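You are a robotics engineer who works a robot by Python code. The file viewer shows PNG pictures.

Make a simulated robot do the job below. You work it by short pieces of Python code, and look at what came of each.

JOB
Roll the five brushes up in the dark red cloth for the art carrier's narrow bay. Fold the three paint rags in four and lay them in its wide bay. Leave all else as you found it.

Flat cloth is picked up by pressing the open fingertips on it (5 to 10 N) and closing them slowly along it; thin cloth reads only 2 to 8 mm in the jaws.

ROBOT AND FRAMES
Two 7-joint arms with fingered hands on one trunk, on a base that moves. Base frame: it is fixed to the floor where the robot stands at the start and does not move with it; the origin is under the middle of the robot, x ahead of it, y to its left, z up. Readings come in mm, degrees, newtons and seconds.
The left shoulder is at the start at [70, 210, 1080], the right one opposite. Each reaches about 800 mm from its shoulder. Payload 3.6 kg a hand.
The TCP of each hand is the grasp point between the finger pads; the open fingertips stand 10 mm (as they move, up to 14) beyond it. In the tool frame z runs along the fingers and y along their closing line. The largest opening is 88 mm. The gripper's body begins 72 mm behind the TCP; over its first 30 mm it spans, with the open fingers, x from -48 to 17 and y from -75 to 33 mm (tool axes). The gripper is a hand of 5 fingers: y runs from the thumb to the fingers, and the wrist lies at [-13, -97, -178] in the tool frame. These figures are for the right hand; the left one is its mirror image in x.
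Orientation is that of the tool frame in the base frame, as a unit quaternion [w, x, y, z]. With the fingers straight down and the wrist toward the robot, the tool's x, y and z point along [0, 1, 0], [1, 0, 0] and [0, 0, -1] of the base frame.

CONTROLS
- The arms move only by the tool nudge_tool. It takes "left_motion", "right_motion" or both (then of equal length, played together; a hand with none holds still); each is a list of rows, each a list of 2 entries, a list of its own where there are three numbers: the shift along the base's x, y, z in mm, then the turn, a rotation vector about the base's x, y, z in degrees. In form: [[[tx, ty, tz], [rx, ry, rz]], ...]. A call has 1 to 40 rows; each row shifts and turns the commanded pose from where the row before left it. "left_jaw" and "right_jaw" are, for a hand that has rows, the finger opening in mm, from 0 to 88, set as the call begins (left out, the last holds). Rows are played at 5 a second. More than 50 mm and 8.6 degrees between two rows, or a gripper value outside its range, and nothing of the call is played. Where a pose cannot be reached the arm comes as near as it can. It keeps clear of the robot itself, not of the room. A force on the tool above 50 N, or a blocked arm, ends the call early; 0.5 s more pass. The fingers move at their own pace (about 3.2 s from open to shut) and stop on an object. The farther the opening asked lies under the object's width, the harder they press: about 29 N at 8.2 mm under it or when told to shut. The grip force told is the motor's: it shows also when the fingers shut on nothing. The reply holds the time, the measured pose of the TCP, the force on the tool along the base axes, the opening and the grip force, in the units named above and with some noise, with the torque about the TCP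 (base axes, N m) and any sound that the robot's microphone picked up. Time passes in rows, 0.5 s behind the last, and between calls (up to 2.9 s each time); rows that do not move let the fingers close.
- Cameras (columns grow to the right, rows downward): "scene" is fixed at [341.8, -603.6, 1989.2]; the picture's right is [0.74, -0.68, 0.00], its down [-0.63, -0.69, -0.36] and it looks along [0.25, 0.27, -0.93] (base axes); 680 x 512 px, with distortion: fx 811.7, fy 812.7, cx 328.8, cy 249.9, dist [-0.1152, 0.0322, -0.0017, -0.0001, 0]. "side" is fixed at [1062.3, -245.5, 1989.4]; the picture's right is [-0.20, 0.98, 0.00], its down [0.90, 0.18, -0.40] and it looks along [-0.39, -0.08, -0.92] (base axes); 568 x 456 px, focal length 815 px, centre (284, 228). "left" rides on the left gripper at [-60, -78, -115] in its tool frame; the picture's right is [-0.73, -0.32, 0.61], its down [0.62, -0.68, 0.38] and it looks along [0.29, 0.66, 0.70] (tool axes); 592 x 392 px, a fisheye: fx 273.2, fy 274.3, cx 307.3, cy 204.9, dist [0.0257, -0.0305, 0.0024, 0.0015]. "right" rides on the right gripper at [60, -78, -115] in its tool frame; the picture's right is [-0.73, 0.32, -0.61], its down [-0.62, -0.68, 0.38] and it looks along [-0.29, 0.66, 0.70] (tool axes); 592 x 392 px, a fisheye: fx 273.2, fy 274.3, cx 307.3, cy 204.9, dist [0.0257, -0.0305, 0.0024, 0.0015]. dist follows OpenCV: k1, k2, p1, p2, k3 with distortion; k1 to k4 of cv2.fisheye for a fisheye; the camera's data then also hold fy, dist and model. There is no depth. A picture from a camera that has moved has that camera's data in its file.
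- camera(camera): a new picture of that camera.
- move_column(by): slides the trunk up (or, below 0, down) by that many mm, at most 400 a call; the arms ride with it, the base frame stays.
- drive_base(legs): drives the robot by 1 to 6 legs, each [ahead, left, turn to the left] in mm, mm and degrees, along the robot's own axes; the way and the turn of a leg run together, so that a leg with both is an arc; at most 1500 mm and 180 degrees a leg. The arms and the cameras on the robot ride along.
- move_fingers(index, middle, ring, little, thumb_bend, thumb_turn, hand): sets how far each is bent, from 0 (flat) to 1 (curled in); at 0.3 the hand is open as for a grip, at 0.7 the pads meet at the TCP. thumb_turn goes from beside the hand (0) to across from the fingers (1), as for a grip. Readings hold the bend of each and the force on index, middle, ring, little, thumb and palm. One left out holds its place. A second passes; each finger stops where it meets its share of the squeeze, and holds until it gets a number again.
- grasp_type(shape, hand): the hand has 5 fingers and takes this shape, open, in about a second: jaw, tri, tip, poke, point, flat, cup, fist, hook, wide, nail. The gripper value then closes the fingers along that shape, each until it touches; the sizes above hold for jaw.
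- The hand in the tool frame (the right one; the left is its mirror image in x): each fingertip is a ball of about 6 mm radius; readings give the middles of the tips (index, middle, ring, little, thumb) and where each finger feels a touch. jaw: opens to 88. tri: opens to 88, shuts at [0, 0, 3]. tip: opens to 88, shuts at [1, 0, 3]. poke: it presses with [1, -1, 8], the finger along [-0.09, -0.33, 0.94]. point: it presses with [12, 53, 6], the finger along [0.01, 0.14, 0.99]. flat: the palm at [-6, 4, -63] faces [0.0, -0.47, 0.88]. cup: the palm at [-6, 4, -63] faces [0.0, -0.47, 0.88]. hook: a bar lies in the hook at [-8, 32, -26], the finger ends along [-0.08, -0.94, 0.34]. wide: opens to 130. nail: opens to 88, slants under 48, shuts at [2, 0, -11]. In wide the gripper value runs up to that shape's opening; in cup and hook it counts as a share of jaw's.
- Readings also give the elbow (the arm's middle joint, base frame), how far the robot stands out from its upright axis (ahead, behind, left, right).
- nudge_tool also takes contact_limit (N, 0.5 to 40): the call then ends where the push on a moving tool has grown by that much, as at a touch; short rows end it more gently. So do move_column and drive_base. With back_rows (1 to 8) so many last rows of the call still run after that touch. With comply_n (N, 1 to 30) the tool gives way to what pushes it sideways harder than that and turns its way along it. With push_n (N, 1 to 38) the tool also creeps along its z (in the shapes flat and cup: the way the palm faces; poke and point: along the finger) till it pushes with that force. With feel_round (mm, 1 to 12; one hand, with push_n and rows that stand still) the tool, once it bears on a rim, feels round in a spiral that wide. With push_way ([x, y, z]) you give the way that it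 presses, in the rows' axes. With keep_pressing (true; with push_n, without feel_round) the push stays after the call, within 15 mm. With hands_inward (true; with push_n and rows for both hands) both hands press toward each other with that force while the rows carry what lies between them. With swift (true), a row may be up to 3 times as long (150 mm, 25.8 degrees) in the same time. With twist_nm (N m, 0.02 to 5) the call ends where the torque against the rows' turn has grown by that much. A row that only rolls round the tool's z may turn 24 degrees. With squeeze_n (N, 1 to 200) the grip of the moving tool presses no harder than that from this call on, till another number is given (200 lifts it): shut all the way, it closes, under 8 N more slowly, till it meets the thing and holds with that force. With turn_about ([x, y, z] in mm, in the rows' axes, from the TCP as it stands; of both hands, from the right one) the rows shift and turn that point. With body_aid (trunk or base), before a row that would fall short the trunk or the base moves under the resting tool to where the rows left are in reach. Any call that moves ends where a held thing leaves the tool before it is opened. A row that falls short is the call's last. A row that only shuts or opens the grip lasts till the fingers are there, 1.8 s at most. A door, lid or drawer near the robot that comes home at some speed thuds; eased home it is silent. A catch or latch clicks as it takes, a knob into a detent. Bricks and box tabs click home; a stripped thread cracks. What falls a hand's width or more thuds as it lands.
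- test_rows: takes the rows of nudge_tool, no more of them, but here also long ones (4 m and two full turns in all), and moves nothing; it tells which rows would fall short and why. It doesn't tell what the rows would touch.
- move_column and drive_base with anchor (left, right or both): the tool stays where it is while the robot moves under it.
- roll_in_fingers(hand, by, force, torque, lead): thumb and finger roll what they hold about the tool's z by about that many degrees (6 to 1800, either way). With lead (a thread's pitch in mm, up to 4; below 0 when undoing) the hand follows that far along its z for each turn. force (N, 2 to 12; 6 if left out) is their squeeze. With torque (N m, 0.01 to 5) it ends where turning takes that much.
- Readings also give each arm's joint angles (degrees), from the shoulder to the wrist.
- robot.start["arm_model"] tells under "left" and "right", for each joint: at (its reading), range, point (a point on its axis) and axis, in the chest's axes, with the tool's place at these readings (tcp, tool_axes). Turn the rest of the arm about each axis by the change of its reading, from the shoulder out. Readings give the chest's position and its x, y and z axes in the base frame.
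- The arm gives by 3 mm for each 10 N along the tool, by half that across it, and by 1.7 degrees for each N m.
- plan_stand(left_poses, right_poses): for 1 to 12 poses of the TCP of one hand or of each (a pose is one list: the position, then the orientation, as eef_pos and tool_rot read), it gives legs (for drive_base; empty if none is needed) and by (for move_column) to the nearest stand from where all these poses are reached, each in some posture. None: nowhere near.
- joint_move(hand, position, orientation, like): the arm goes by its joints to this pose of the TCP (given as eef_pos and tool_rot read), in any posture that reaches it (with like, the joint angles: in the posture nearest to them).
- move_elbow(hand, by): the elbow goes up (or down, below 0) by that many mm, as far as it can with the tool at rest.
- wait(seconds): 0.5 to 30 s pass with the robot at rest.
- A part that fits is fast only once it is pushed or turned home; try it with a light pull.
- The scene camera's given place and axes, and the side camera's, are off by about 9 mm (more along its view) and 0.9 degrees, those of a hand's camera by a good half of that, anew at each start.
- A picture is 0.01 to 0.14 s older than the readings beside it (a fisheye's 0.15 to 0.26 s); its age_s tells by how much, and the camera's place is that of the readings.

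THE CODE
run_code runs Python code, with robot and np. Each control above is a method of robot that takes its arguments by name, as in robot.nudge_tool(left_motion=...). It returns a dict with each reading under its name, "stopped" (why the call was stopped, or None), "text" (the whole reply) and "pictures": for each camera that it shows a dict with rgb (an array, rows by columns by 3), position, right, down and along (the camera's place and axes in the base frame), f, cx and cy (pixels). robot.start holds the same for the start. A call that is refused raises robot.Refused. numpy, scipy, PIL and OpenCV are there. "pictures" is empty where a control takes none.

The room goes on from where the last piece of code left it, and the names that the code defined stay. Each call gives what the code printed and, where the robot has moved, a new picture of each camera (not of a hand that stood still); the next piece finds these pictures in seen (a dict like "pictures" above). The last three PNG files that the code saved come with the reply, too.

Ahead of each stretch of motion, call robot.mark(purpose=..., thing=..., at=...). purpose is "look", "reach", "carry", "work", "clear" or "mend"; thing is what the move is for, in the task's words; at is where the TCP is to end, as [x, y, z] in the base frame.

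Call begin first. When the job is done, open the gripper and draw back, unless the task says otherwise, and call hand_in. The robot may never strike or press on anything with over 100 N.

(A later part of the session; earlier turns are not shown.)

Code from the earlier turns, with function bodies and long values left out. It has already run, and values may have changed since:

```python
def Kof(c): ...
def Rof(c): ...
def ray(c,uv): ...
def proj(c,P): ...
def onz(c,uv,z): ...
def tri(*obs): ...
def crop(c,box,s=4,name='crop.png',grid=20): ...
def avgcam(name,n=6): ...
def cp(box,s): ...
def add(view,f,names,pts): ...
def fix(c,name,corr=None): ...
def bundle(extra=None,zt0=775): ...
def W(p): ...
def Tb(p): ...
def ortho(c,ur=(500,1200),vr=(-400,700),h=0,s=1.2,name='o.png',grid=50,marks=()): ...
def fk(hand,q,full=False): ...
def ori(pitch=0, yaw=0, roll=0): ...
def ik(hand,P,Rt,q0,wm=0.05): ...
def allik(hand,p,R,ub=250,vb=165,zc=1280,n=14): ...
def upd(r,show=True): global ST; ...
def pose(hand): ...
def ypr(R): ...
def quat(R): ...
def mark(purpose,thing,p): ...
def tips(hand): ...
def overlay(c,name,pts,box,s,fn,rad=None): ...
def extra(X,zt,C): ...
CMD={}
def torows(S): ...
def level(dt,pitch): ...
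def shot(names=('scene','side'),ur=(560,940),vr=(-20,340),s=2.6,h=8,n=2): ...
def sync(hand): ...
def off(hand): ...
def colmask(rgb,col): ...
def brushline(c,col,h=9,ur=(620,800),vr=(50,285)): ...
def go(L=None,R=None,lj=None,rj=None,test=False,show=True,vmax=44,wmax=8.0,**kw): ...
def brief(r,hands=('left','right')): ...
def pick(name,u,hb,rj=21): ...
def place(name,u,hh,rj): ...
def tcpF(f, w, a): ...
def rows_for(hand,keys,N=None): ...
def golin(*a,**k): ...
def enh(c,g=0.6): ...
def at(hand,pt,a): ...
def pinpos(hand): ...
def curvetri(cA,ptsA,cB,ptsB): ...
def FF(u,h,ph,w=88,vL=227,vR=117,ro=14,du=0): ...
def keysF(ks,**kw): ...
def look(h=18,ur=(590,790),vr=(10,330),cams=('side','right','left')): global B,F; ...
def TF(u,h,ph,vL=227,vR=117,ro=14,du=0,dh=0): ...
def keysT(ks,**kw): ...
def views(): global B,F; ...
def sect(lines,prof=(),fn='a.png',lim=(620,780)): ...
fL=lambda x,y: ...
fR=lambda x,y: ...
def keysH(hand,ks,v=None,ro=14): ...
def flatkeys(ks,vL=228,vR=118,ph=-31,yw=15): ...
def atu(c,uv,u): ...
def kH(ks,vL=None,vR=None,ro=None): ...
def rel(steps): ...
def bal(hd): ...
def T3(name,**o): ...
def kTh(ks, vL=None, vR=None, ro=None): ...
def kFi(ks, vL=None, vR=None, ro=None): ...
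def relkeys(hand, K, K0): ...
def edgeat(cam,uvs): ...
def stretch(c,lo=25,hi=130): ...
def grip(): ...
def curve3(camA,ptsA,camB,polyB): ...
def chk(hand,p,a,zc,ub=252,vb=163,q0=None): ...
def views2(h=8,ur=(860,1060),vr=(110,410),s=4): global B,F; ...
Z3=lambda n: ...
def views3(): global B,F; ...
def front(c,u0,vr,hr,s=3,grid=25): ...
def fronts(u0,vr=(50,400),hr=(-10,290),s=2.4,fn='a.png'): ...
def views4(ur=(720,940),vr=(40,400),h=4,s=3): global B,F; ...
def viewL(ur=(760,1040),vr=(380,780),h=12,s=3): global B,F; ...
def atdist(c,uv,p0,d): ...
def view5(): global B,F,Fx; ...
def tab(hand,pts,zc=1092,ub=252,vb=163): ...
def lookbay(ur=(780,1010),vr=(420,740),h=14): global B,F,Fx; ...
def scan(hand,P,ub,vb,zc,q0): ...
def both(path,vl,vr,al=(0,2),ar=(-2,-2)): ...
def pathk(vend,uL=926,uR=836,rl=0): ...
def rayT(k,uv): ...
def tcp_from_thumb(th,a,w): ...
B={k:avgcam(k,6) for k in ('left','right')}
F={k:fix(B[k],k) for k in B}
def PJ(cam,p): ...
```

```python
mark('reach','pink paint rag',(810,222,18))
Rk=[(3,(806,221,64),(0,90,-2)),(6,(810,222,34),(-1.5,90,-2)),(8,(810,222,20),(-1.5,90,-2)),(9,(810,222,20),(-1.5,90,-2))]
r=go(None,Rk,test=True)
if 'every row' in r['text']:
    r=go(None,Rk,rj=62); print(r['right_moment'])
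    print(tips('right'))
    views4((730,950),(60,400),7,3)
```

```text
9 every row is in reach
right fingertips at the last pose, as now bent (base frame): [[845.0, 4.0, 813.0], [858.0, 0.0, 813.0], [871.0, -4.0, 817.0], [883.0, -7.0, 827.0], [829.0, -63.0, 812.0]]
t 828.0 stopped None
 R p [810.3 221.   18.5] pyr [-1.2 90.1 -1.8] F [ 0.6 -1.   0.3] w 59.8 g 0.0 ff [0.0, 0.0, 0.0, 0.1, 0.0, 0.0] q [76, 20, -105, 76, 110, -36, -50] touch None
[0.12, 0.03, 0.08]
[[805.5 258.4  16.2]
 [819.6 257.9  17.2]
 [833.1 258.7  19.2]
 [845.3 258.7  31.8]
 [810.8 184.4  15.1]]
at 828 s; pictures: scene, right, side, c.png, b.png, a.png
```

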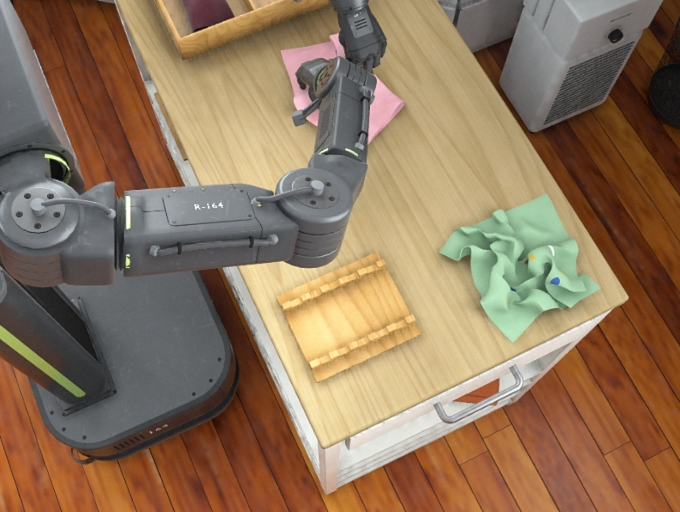

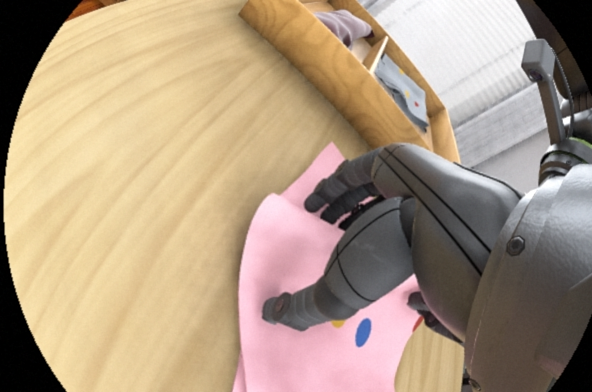

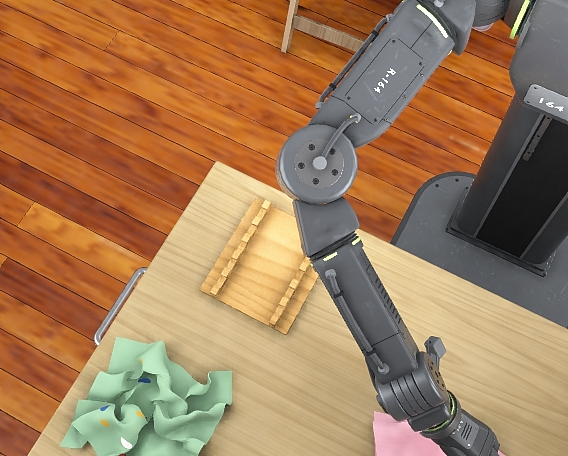

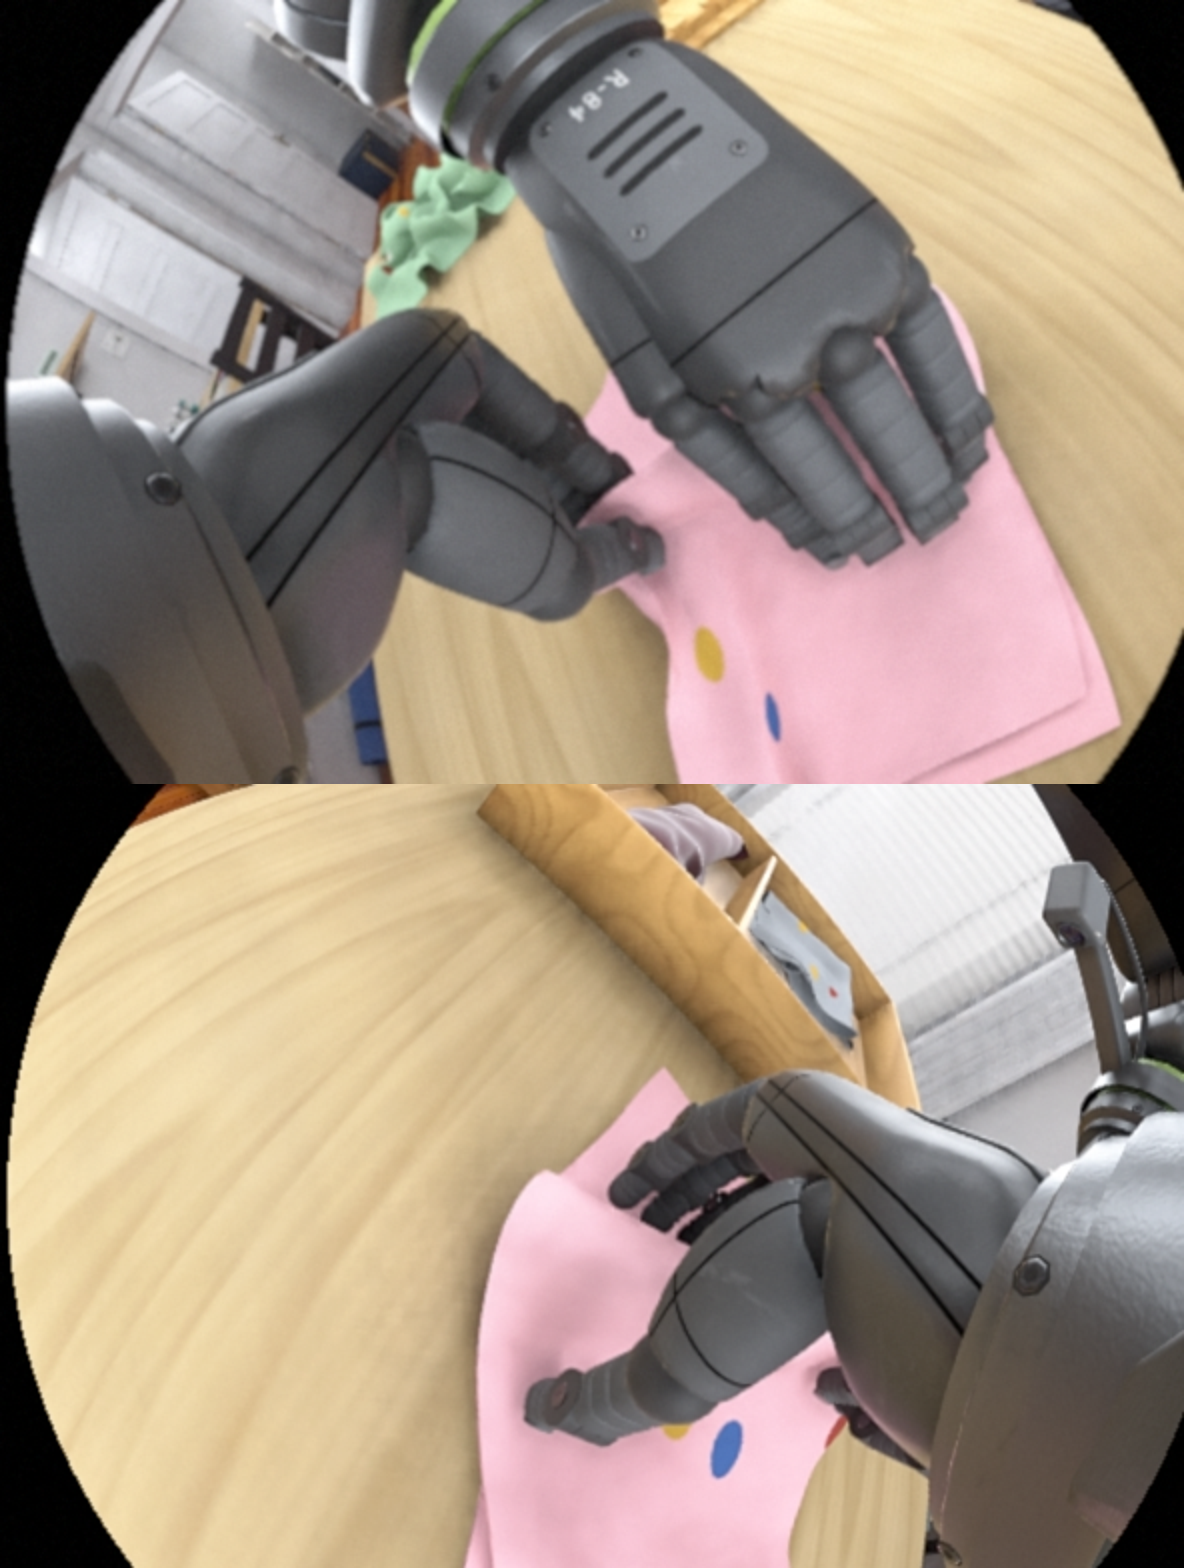

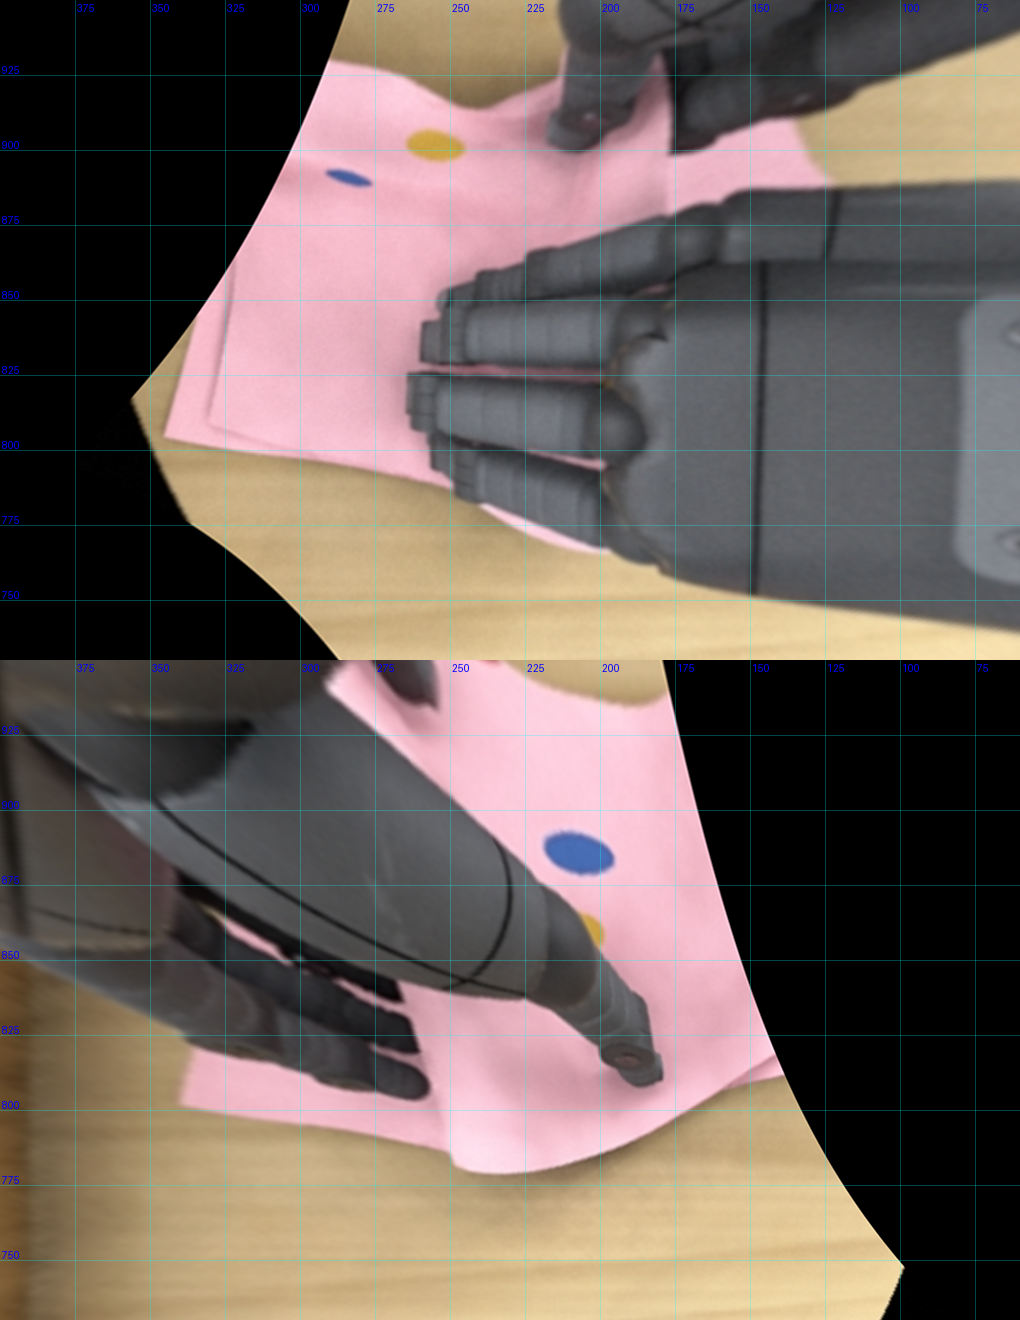

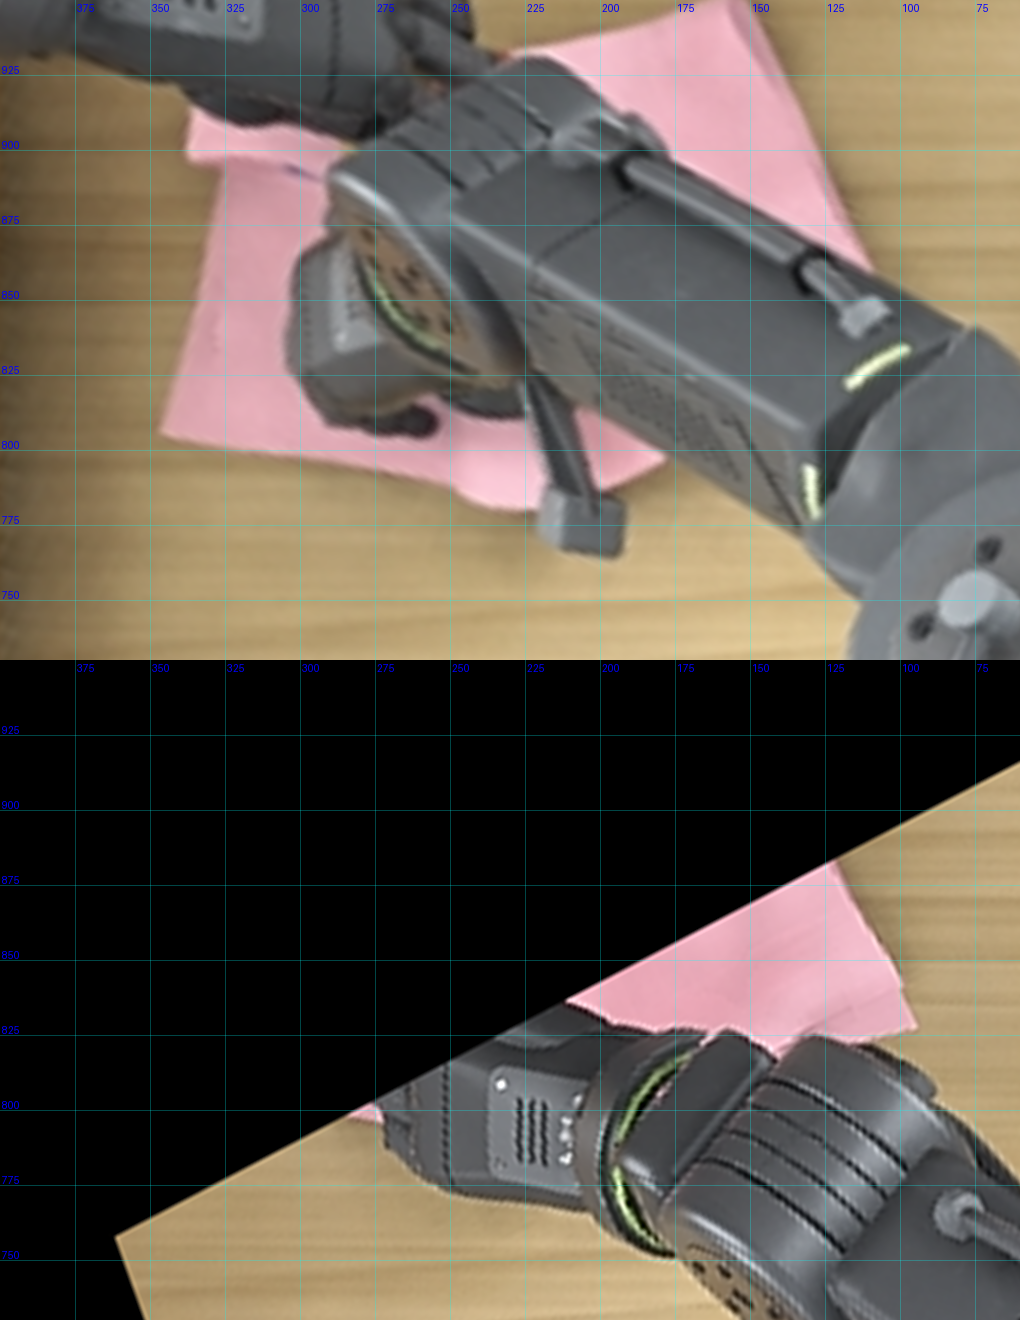

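```python
r=robot.nudge_tool(right_motion=rel([(1,0,-1.5),(1,0,-1.5),(0,0,-1)])+Z3(4),right_jaw=62,push_n=7); upd(r,False); brief(r,['right']); sync('right'); print(r.get('right_mean force'), r['right_moment']); print(tips('right'))
```

```text
t 830.0 stopped None
 R p [811.9 222.2  15.9] pyr [-1.1 89.9 -2.1] F [-1.5 -1.3  7.2] w 63.4 g 0.0 ff [0.0, 0.1, 0.0, 0.0, 0.0, 0.0] q [75, 19, -105, 75, 110, -36, -50] touch None
[-1.62, -0.37, 8.88] [-0.09, 0.06, -0.03]
[[807.1 259.6  13.6]
 [821.4 259.3  12.3]
 [834.7 259.8  16.7]
 [846.8 259.9  29.4]
 [811.4 183.8  11.8]]
at 830 s; pictures: scene, right, side
```

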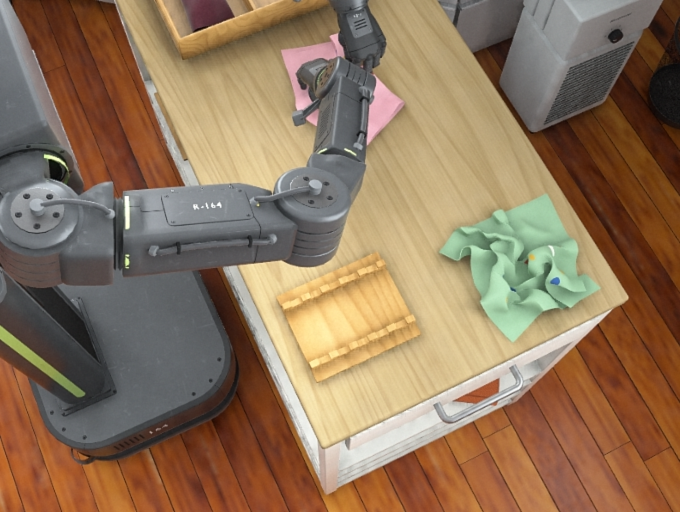

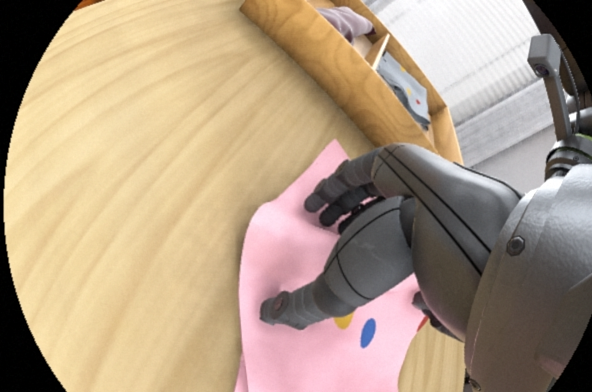

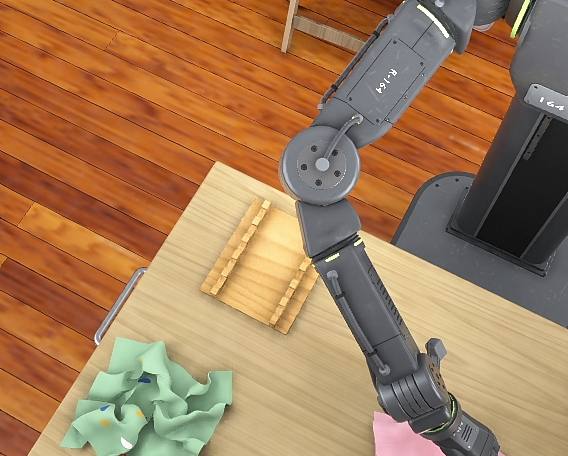

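```python
p=CMD['right'][0].copy()
r=go(None,[(1,tuple(p),(-0.3,90,-2)),(3,tuple(p),(-0.3,90,-2))],rj=62,push_n=7); print(r.get('right_mean force'), r['right_moment'])
dm=r['right_moment'][0]-0.12
if abs(dm)<0.15 and r['right_contact_force'][2]>4:
    r=robot.nudge_tool(right_motion=Z3(9),right_jaw=19,push_n=7); upd(r,False); brief(r,['right']); sync('right'); print(r.get('right_mean force'), r['right_moment']); print(tips('right'))
views4((730,950),(60,400),7,3)
```

```text
t 831.4 stopped None
 R p [812.4 221.6  15.8] pyr [-0.6 89.9 -1.8] F [-1.4 -0.8  7.5] w 65.8 g 9.5 ff [0.0, 0.0, 0.0, 0.1, 0.0, 0.0] q [75, 19, -105, 74, 110, -37, -50] touch None
[-1.68, -0.61, 6.63] [0.03, 0.04, 0.0]
t 833.9 stopped None
 R p [812.8 222.8  15.4] pyr [-0.9 89.9 -1.8] F [-0.7  1.3  8.5] w 10.8 g 0.6 ff [0.1, 0.0, 0.0, 0.0, 0.0, 0.1] q [75, 19, -104, 74, 110, -37, -50] touch None
[0.46, 0.49, 6.81] [0.21, -0.02, 0.02]
[[808.  234.6  12.8]
 [821.4 234.   13.3]
 [837.7 229.6  15.9]
 [848.  229.8  26.4]
 [812.4 214.5  13.6]]
at 834 s; pictures: scene, right, side, c.png, b.png, a.png
```

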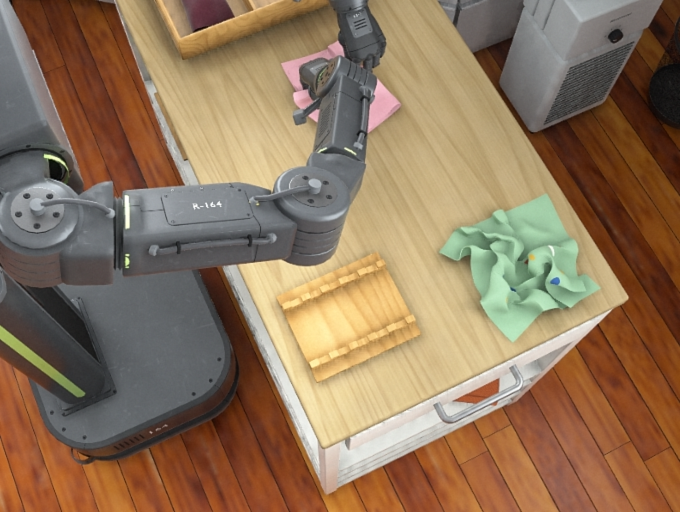

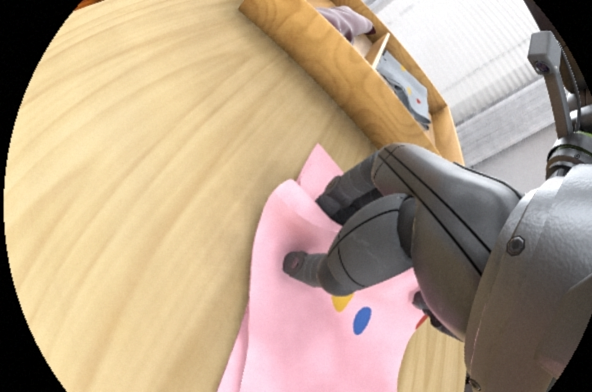

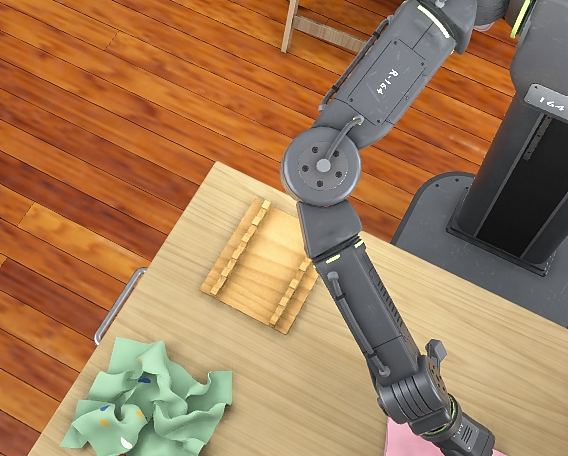

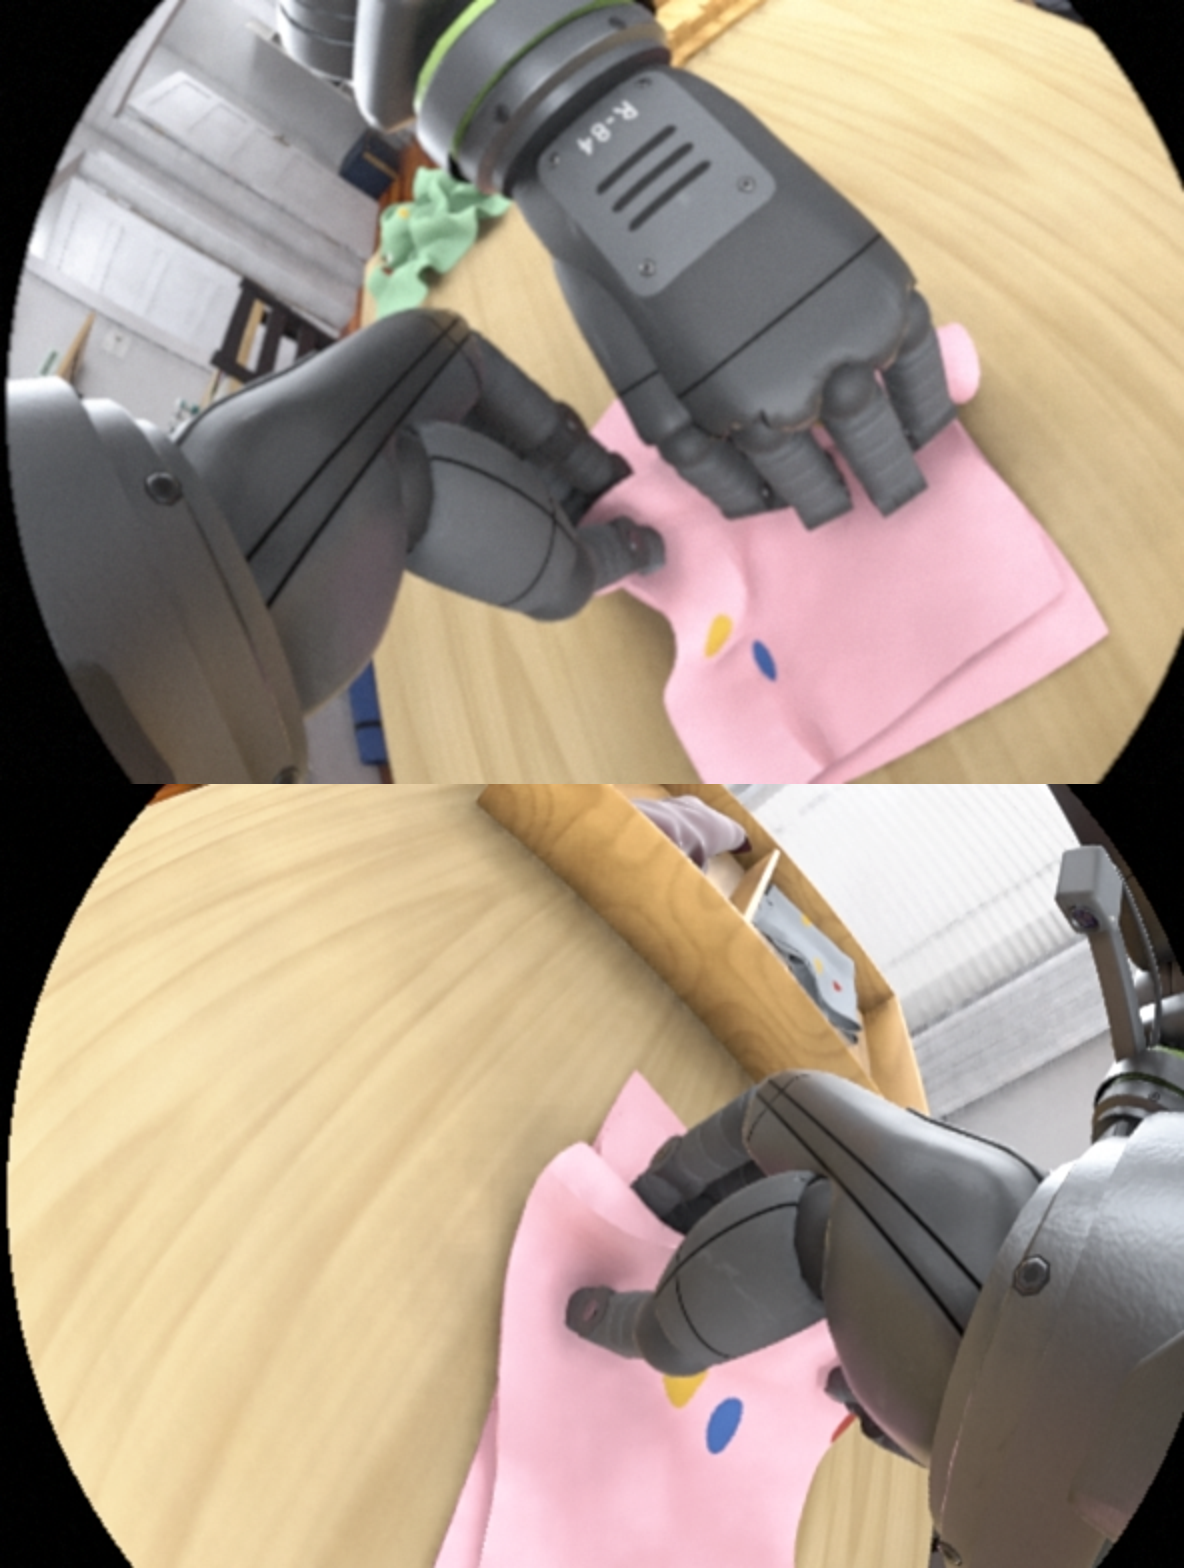

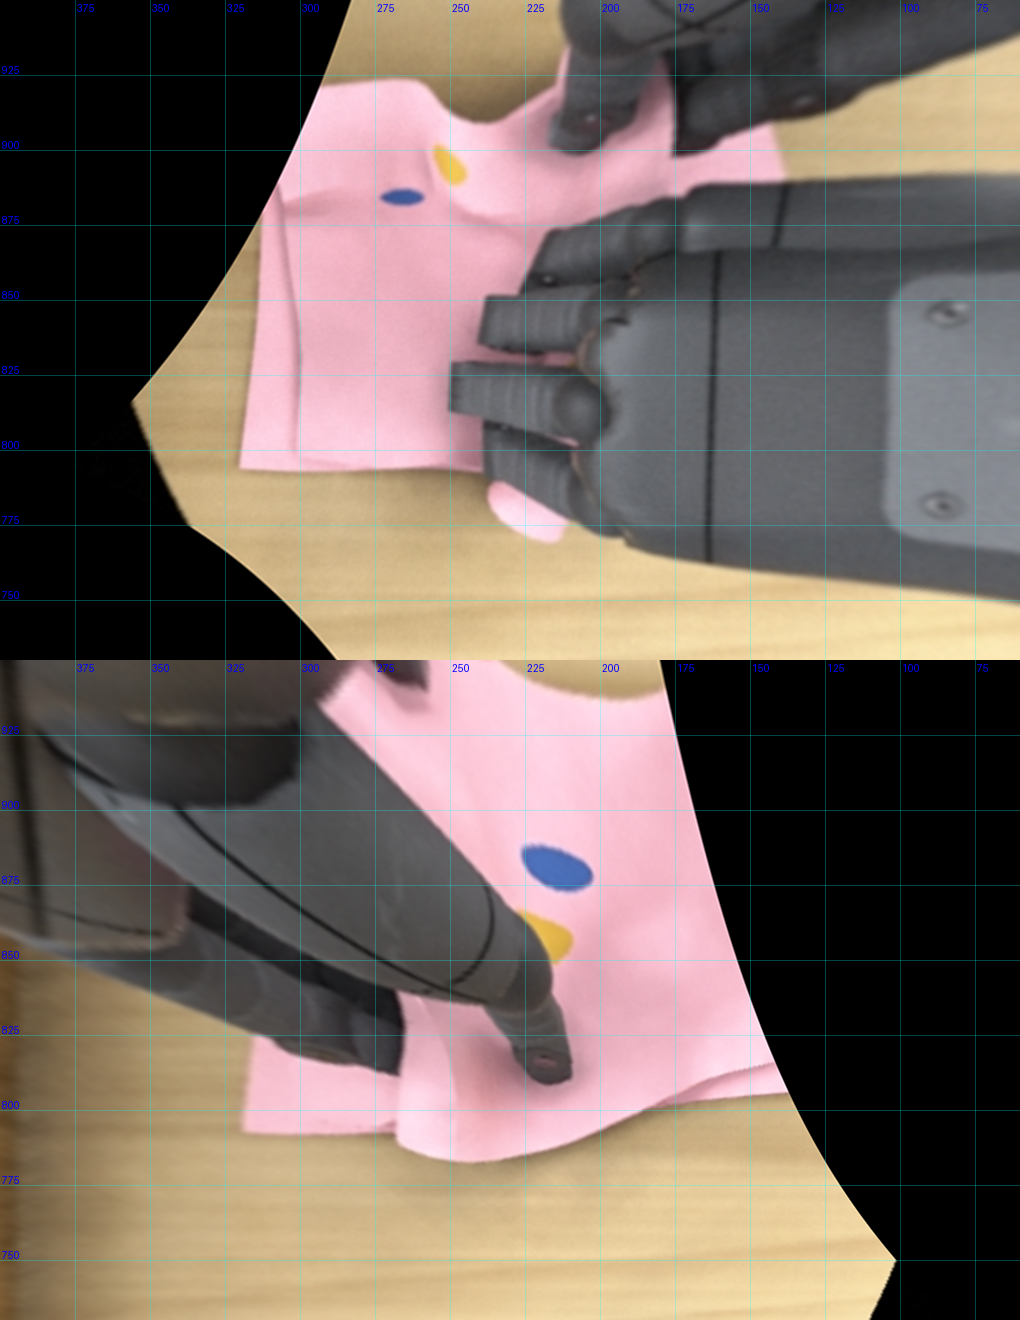

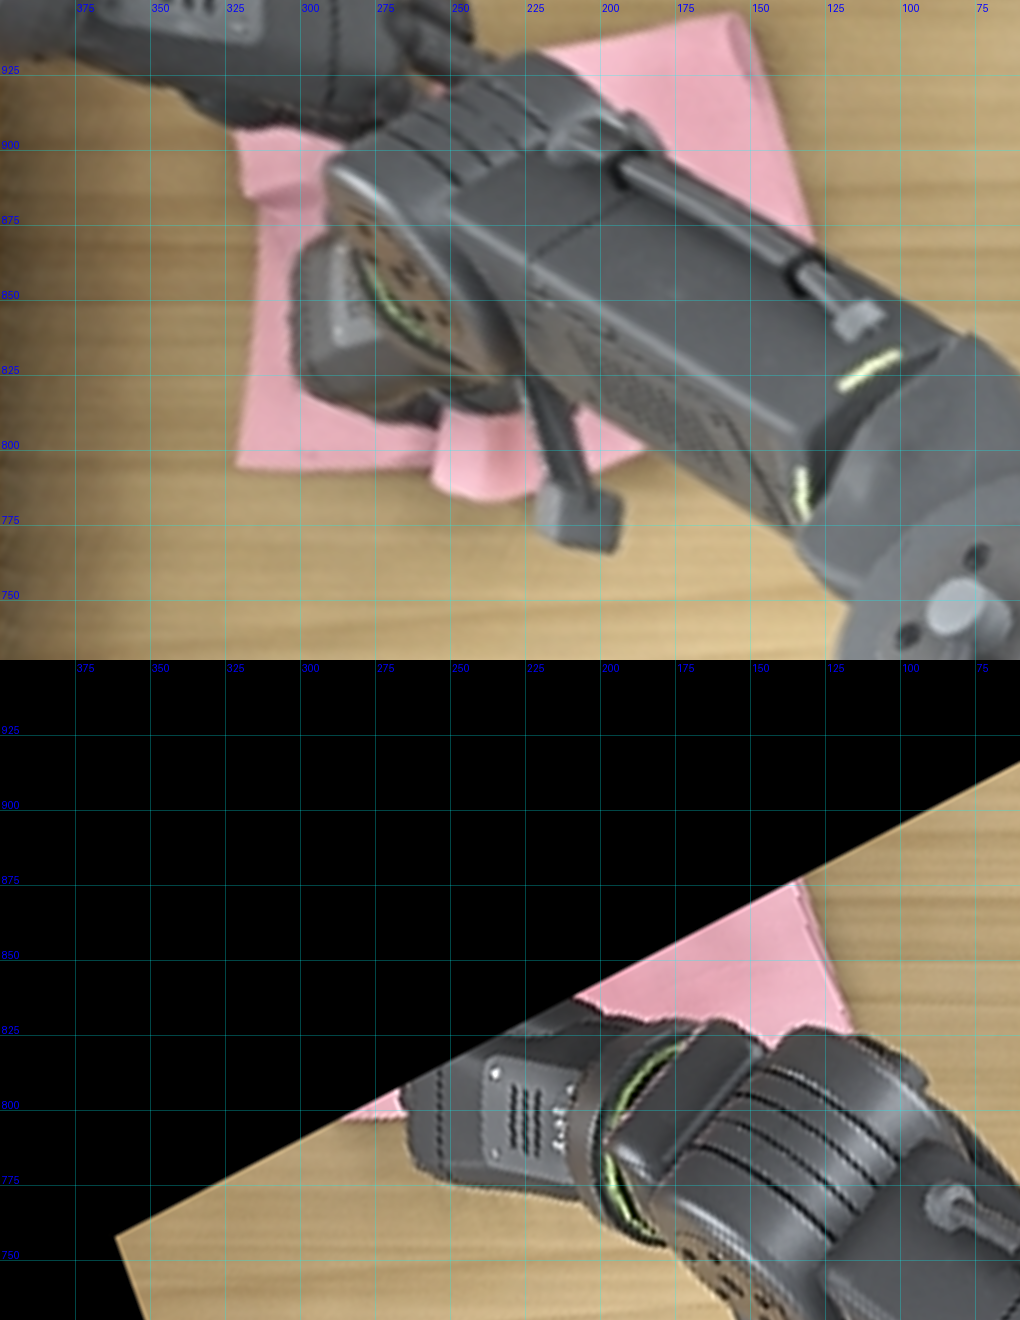

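```python
r=robot.nudge_tool(right_motion=rel([(0,0,1.4)])+Z3(3),right_jaw=0); upd(r,False); brief(r,['right']); sync('right')
mark('work','pink paint rag',(900,226,110))
Lk=[(3,(887,225,58),(0,-90,0)),(5,(890,225,70),(0,-90,1)),(9,(900,226,108),(0,-90,2)),(10,(900,226,108),(0,-90,2))]
Rk=[(3,(812,223,42),(0,90,-3)),(5,(813,224,62),(0,90,-4)),(9,(823,225,104),(0,90,-4)),(10,(823,225,104),(0,90,-4))]
r=go(Lk,Rk,test=True)
if 'every row' in r['text']:
    go(Lk,Rk,lj=0,rj=0)
    views3()
```

```text
t 835.0 stopped None
 R p [813.  221.7  15.3] pyr [-0.6 90.  -1.9] F [ 1.1 -0.7  4.3] w 5.5 g 28.8 ff [0.0, 0.0, 0.0, 0.1, 0.0, 0.1] q [75, 19, -105, 74, 109, -37, -49] touch None
10 every row is in reach
left fingertips at the last pose, as now bent (base frame): [[921.0, -53.0, 901.0], [934.0, -56.0, 901.0], [949.0, -57.0, 905.0], [960.0, -62.0, 916.0], [928.0, -42.0, 903.0]]
right fingertips at the last pose, as now bent (base frame): [[850.0, -21.0, 896.0], [863.0, -24.0, 897.0], [876.0, -31.0, 900.0], [887.0, -35.0, 912.0], [850.0, -35.0, 898.0]]
t 837.3 stopped None
 L p [900.  226.1 109.1] pyr [ -0.  -89.7   1.5] F [-0.9  0.2  1.1] w 0.0 g 29.0 ff [0.0, 0.0, 0.1, 0.0, 0.0, 0.0] q [78, 20, -88, 58, 114, -60, -63] touch None
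 R p [822.5 224.2 103.2] pyr [-0.  90.1 -3.9] F [ 0.7 -0.5 -1.4] w 2.4 g 29.2 ff [0.0, 0.1, 0.0, 0.0, 0.0, 0.1] q [86, 22, -104, 83, 108, -41, -41] touch None
at 838 s; pictures: scene, right, left, side, c.png, a.png
```

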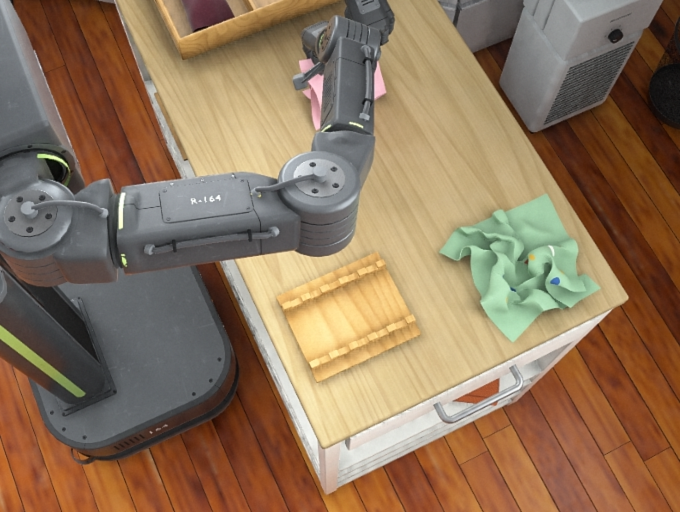

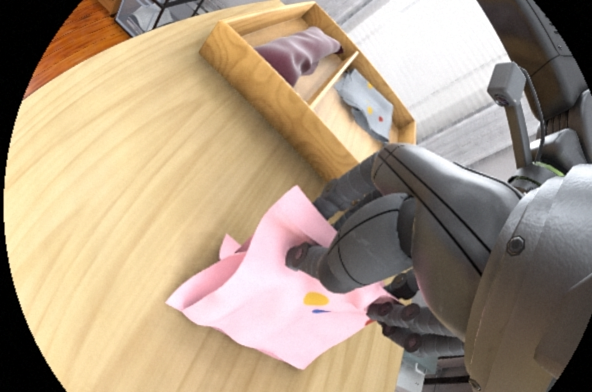

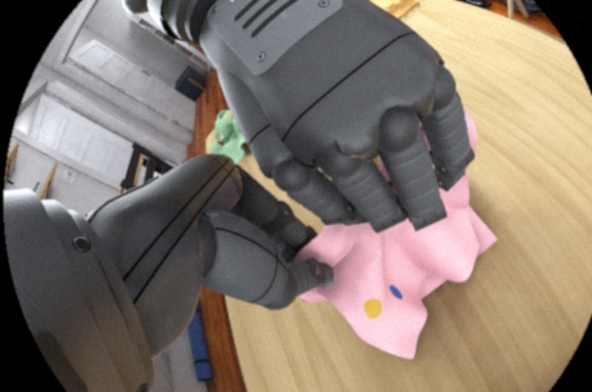

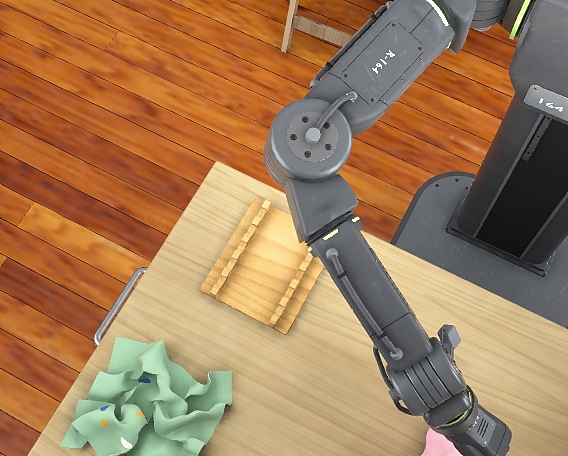

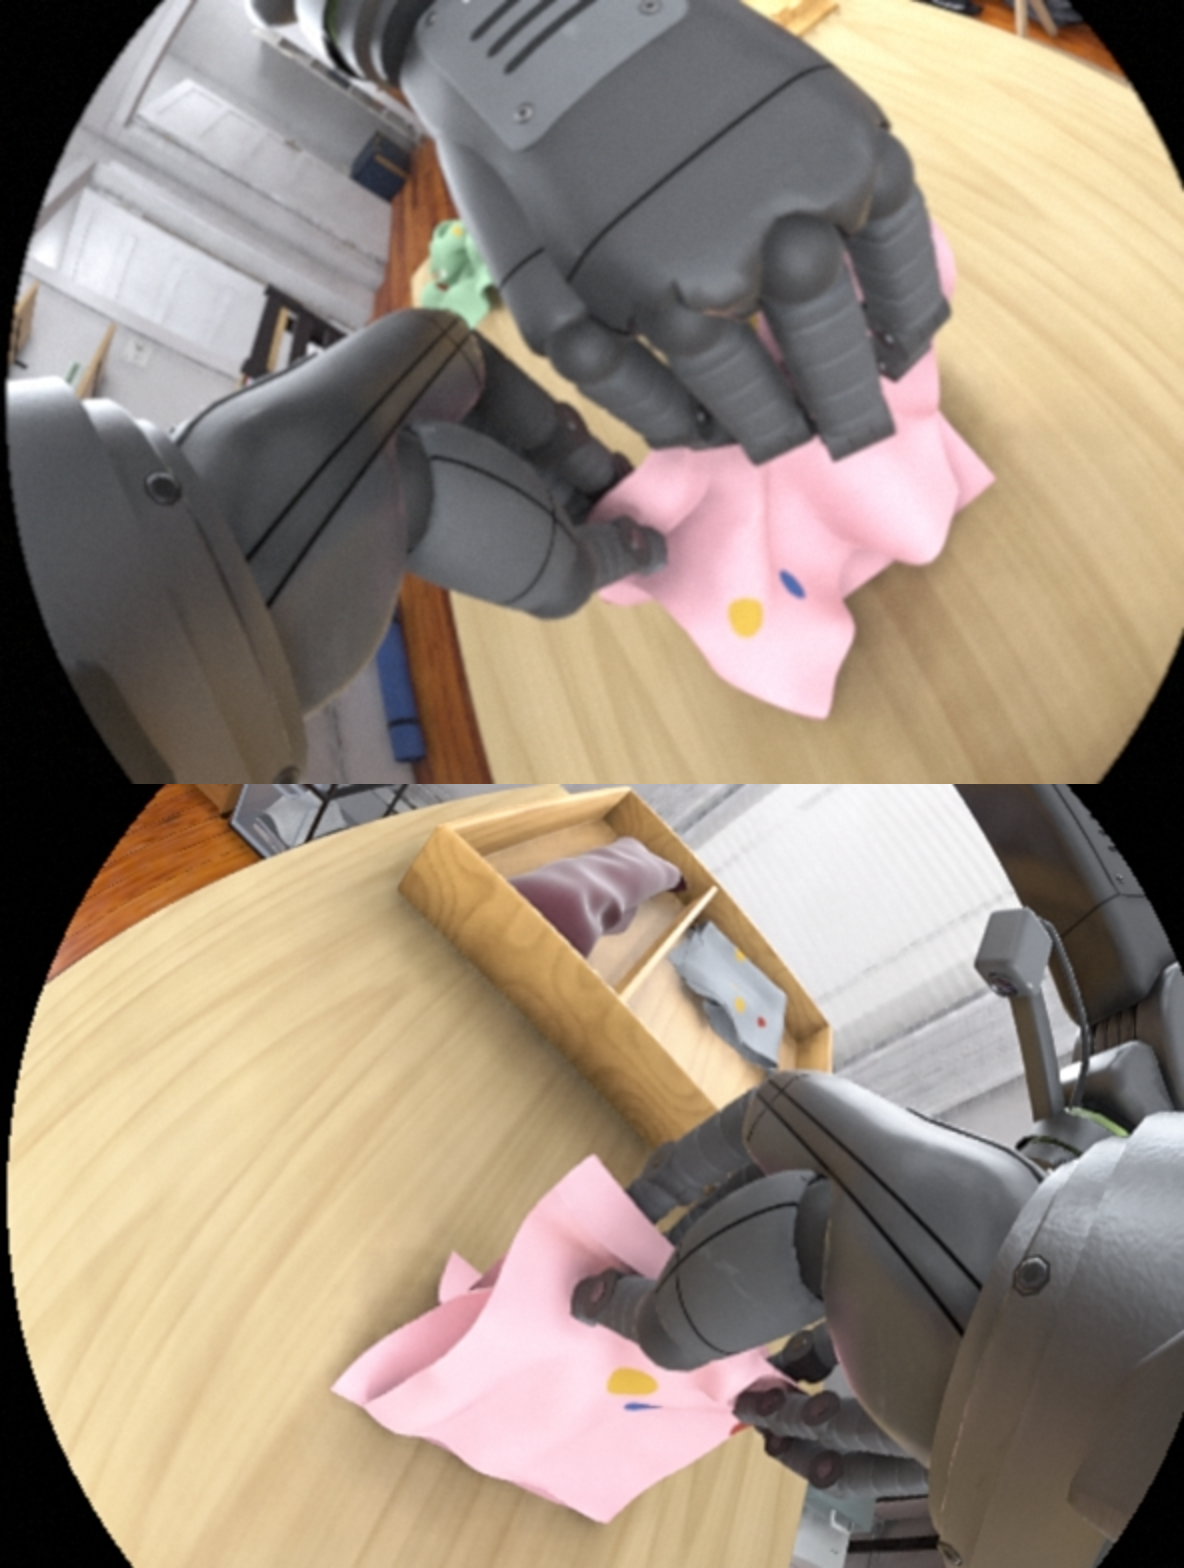

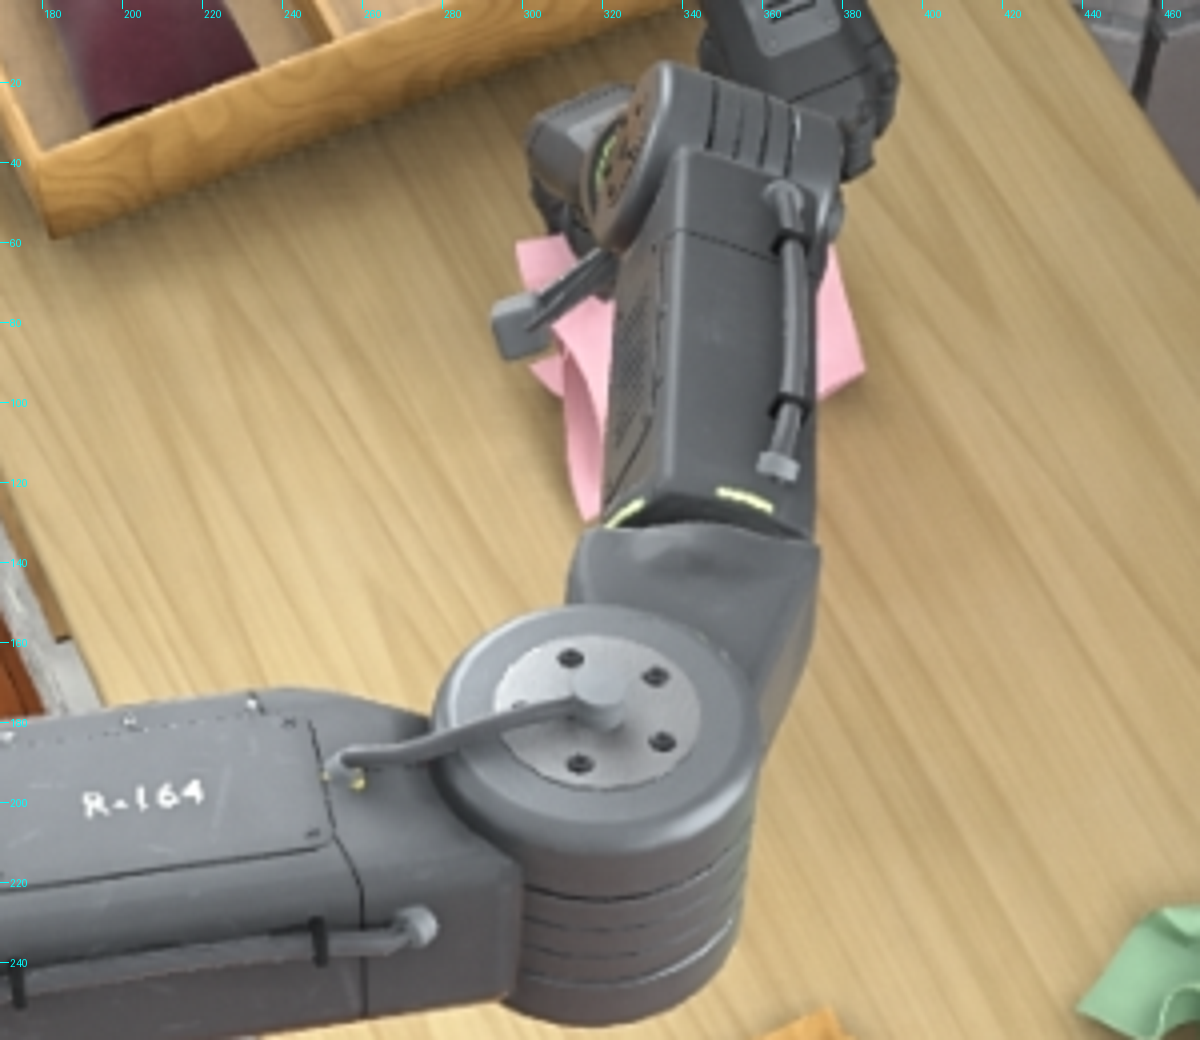

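```python
mark('carry','pink paint rag',(918,240,150))
Lk=[(5,(918,240,152),(0,-90,4)),(6,(918,240,152),(0,-90,4))]
Rk=[(5,(832,239,148),(0,90,-4)),(6,(832,239,148),(0,90,-4))]
r=go(Lk,Rk,test=True)
if 'every row' in r['text']:
    go(Lk,Rk,lj=0,rj=0)
    views3()
    crop(enh(B['right'],.9),(130,160,420,392),4,'b.png',20)
```

```text
6 every row is in reach
left fingertips at the last pose, as now bent (base frame): [[942.0, -45.0, 945.0], [956.0, -47.0, 945.0], [970.0, -49.0, 950.0], [981.0, -54.0, 961.0], [949.0, -33.0, 947.0]]
right fingertips at the last pose, as now bent (base frame): [[862.0, -10.0, 940.0], [878.0, -16.0, 941.0], [889.0, -24.0, 944.0], [900.0, -26.0, 956.0], [862.0, -24.0, 942.0]]
t 839.2 stopped None
 L p [917.5 240.1 153.6] pyr [ -0.  -89.7   3.6] F [-3.6 -1.2  1.6] w 0.0 g 28.6 ff [0.1, 0.0, 0.0, 0.1, 0.1, 0.0] q [82, 21, -86, 56, 114, -64, -64] touch None
 R p [832.5 238.5 147.6] pyr [-0.  90.1 -3.9] F [ 3.2 -0.7 -1.9] w 2.4 g 28.7 ff [0.0, 0.0, 0.0, 0.0, 0.1, 0.0] q [89, 19, -101, 80, 110, -45, -40] touch None
at 840 s; pictures: scene, right, left, side, c.png, a.png, b.png
```

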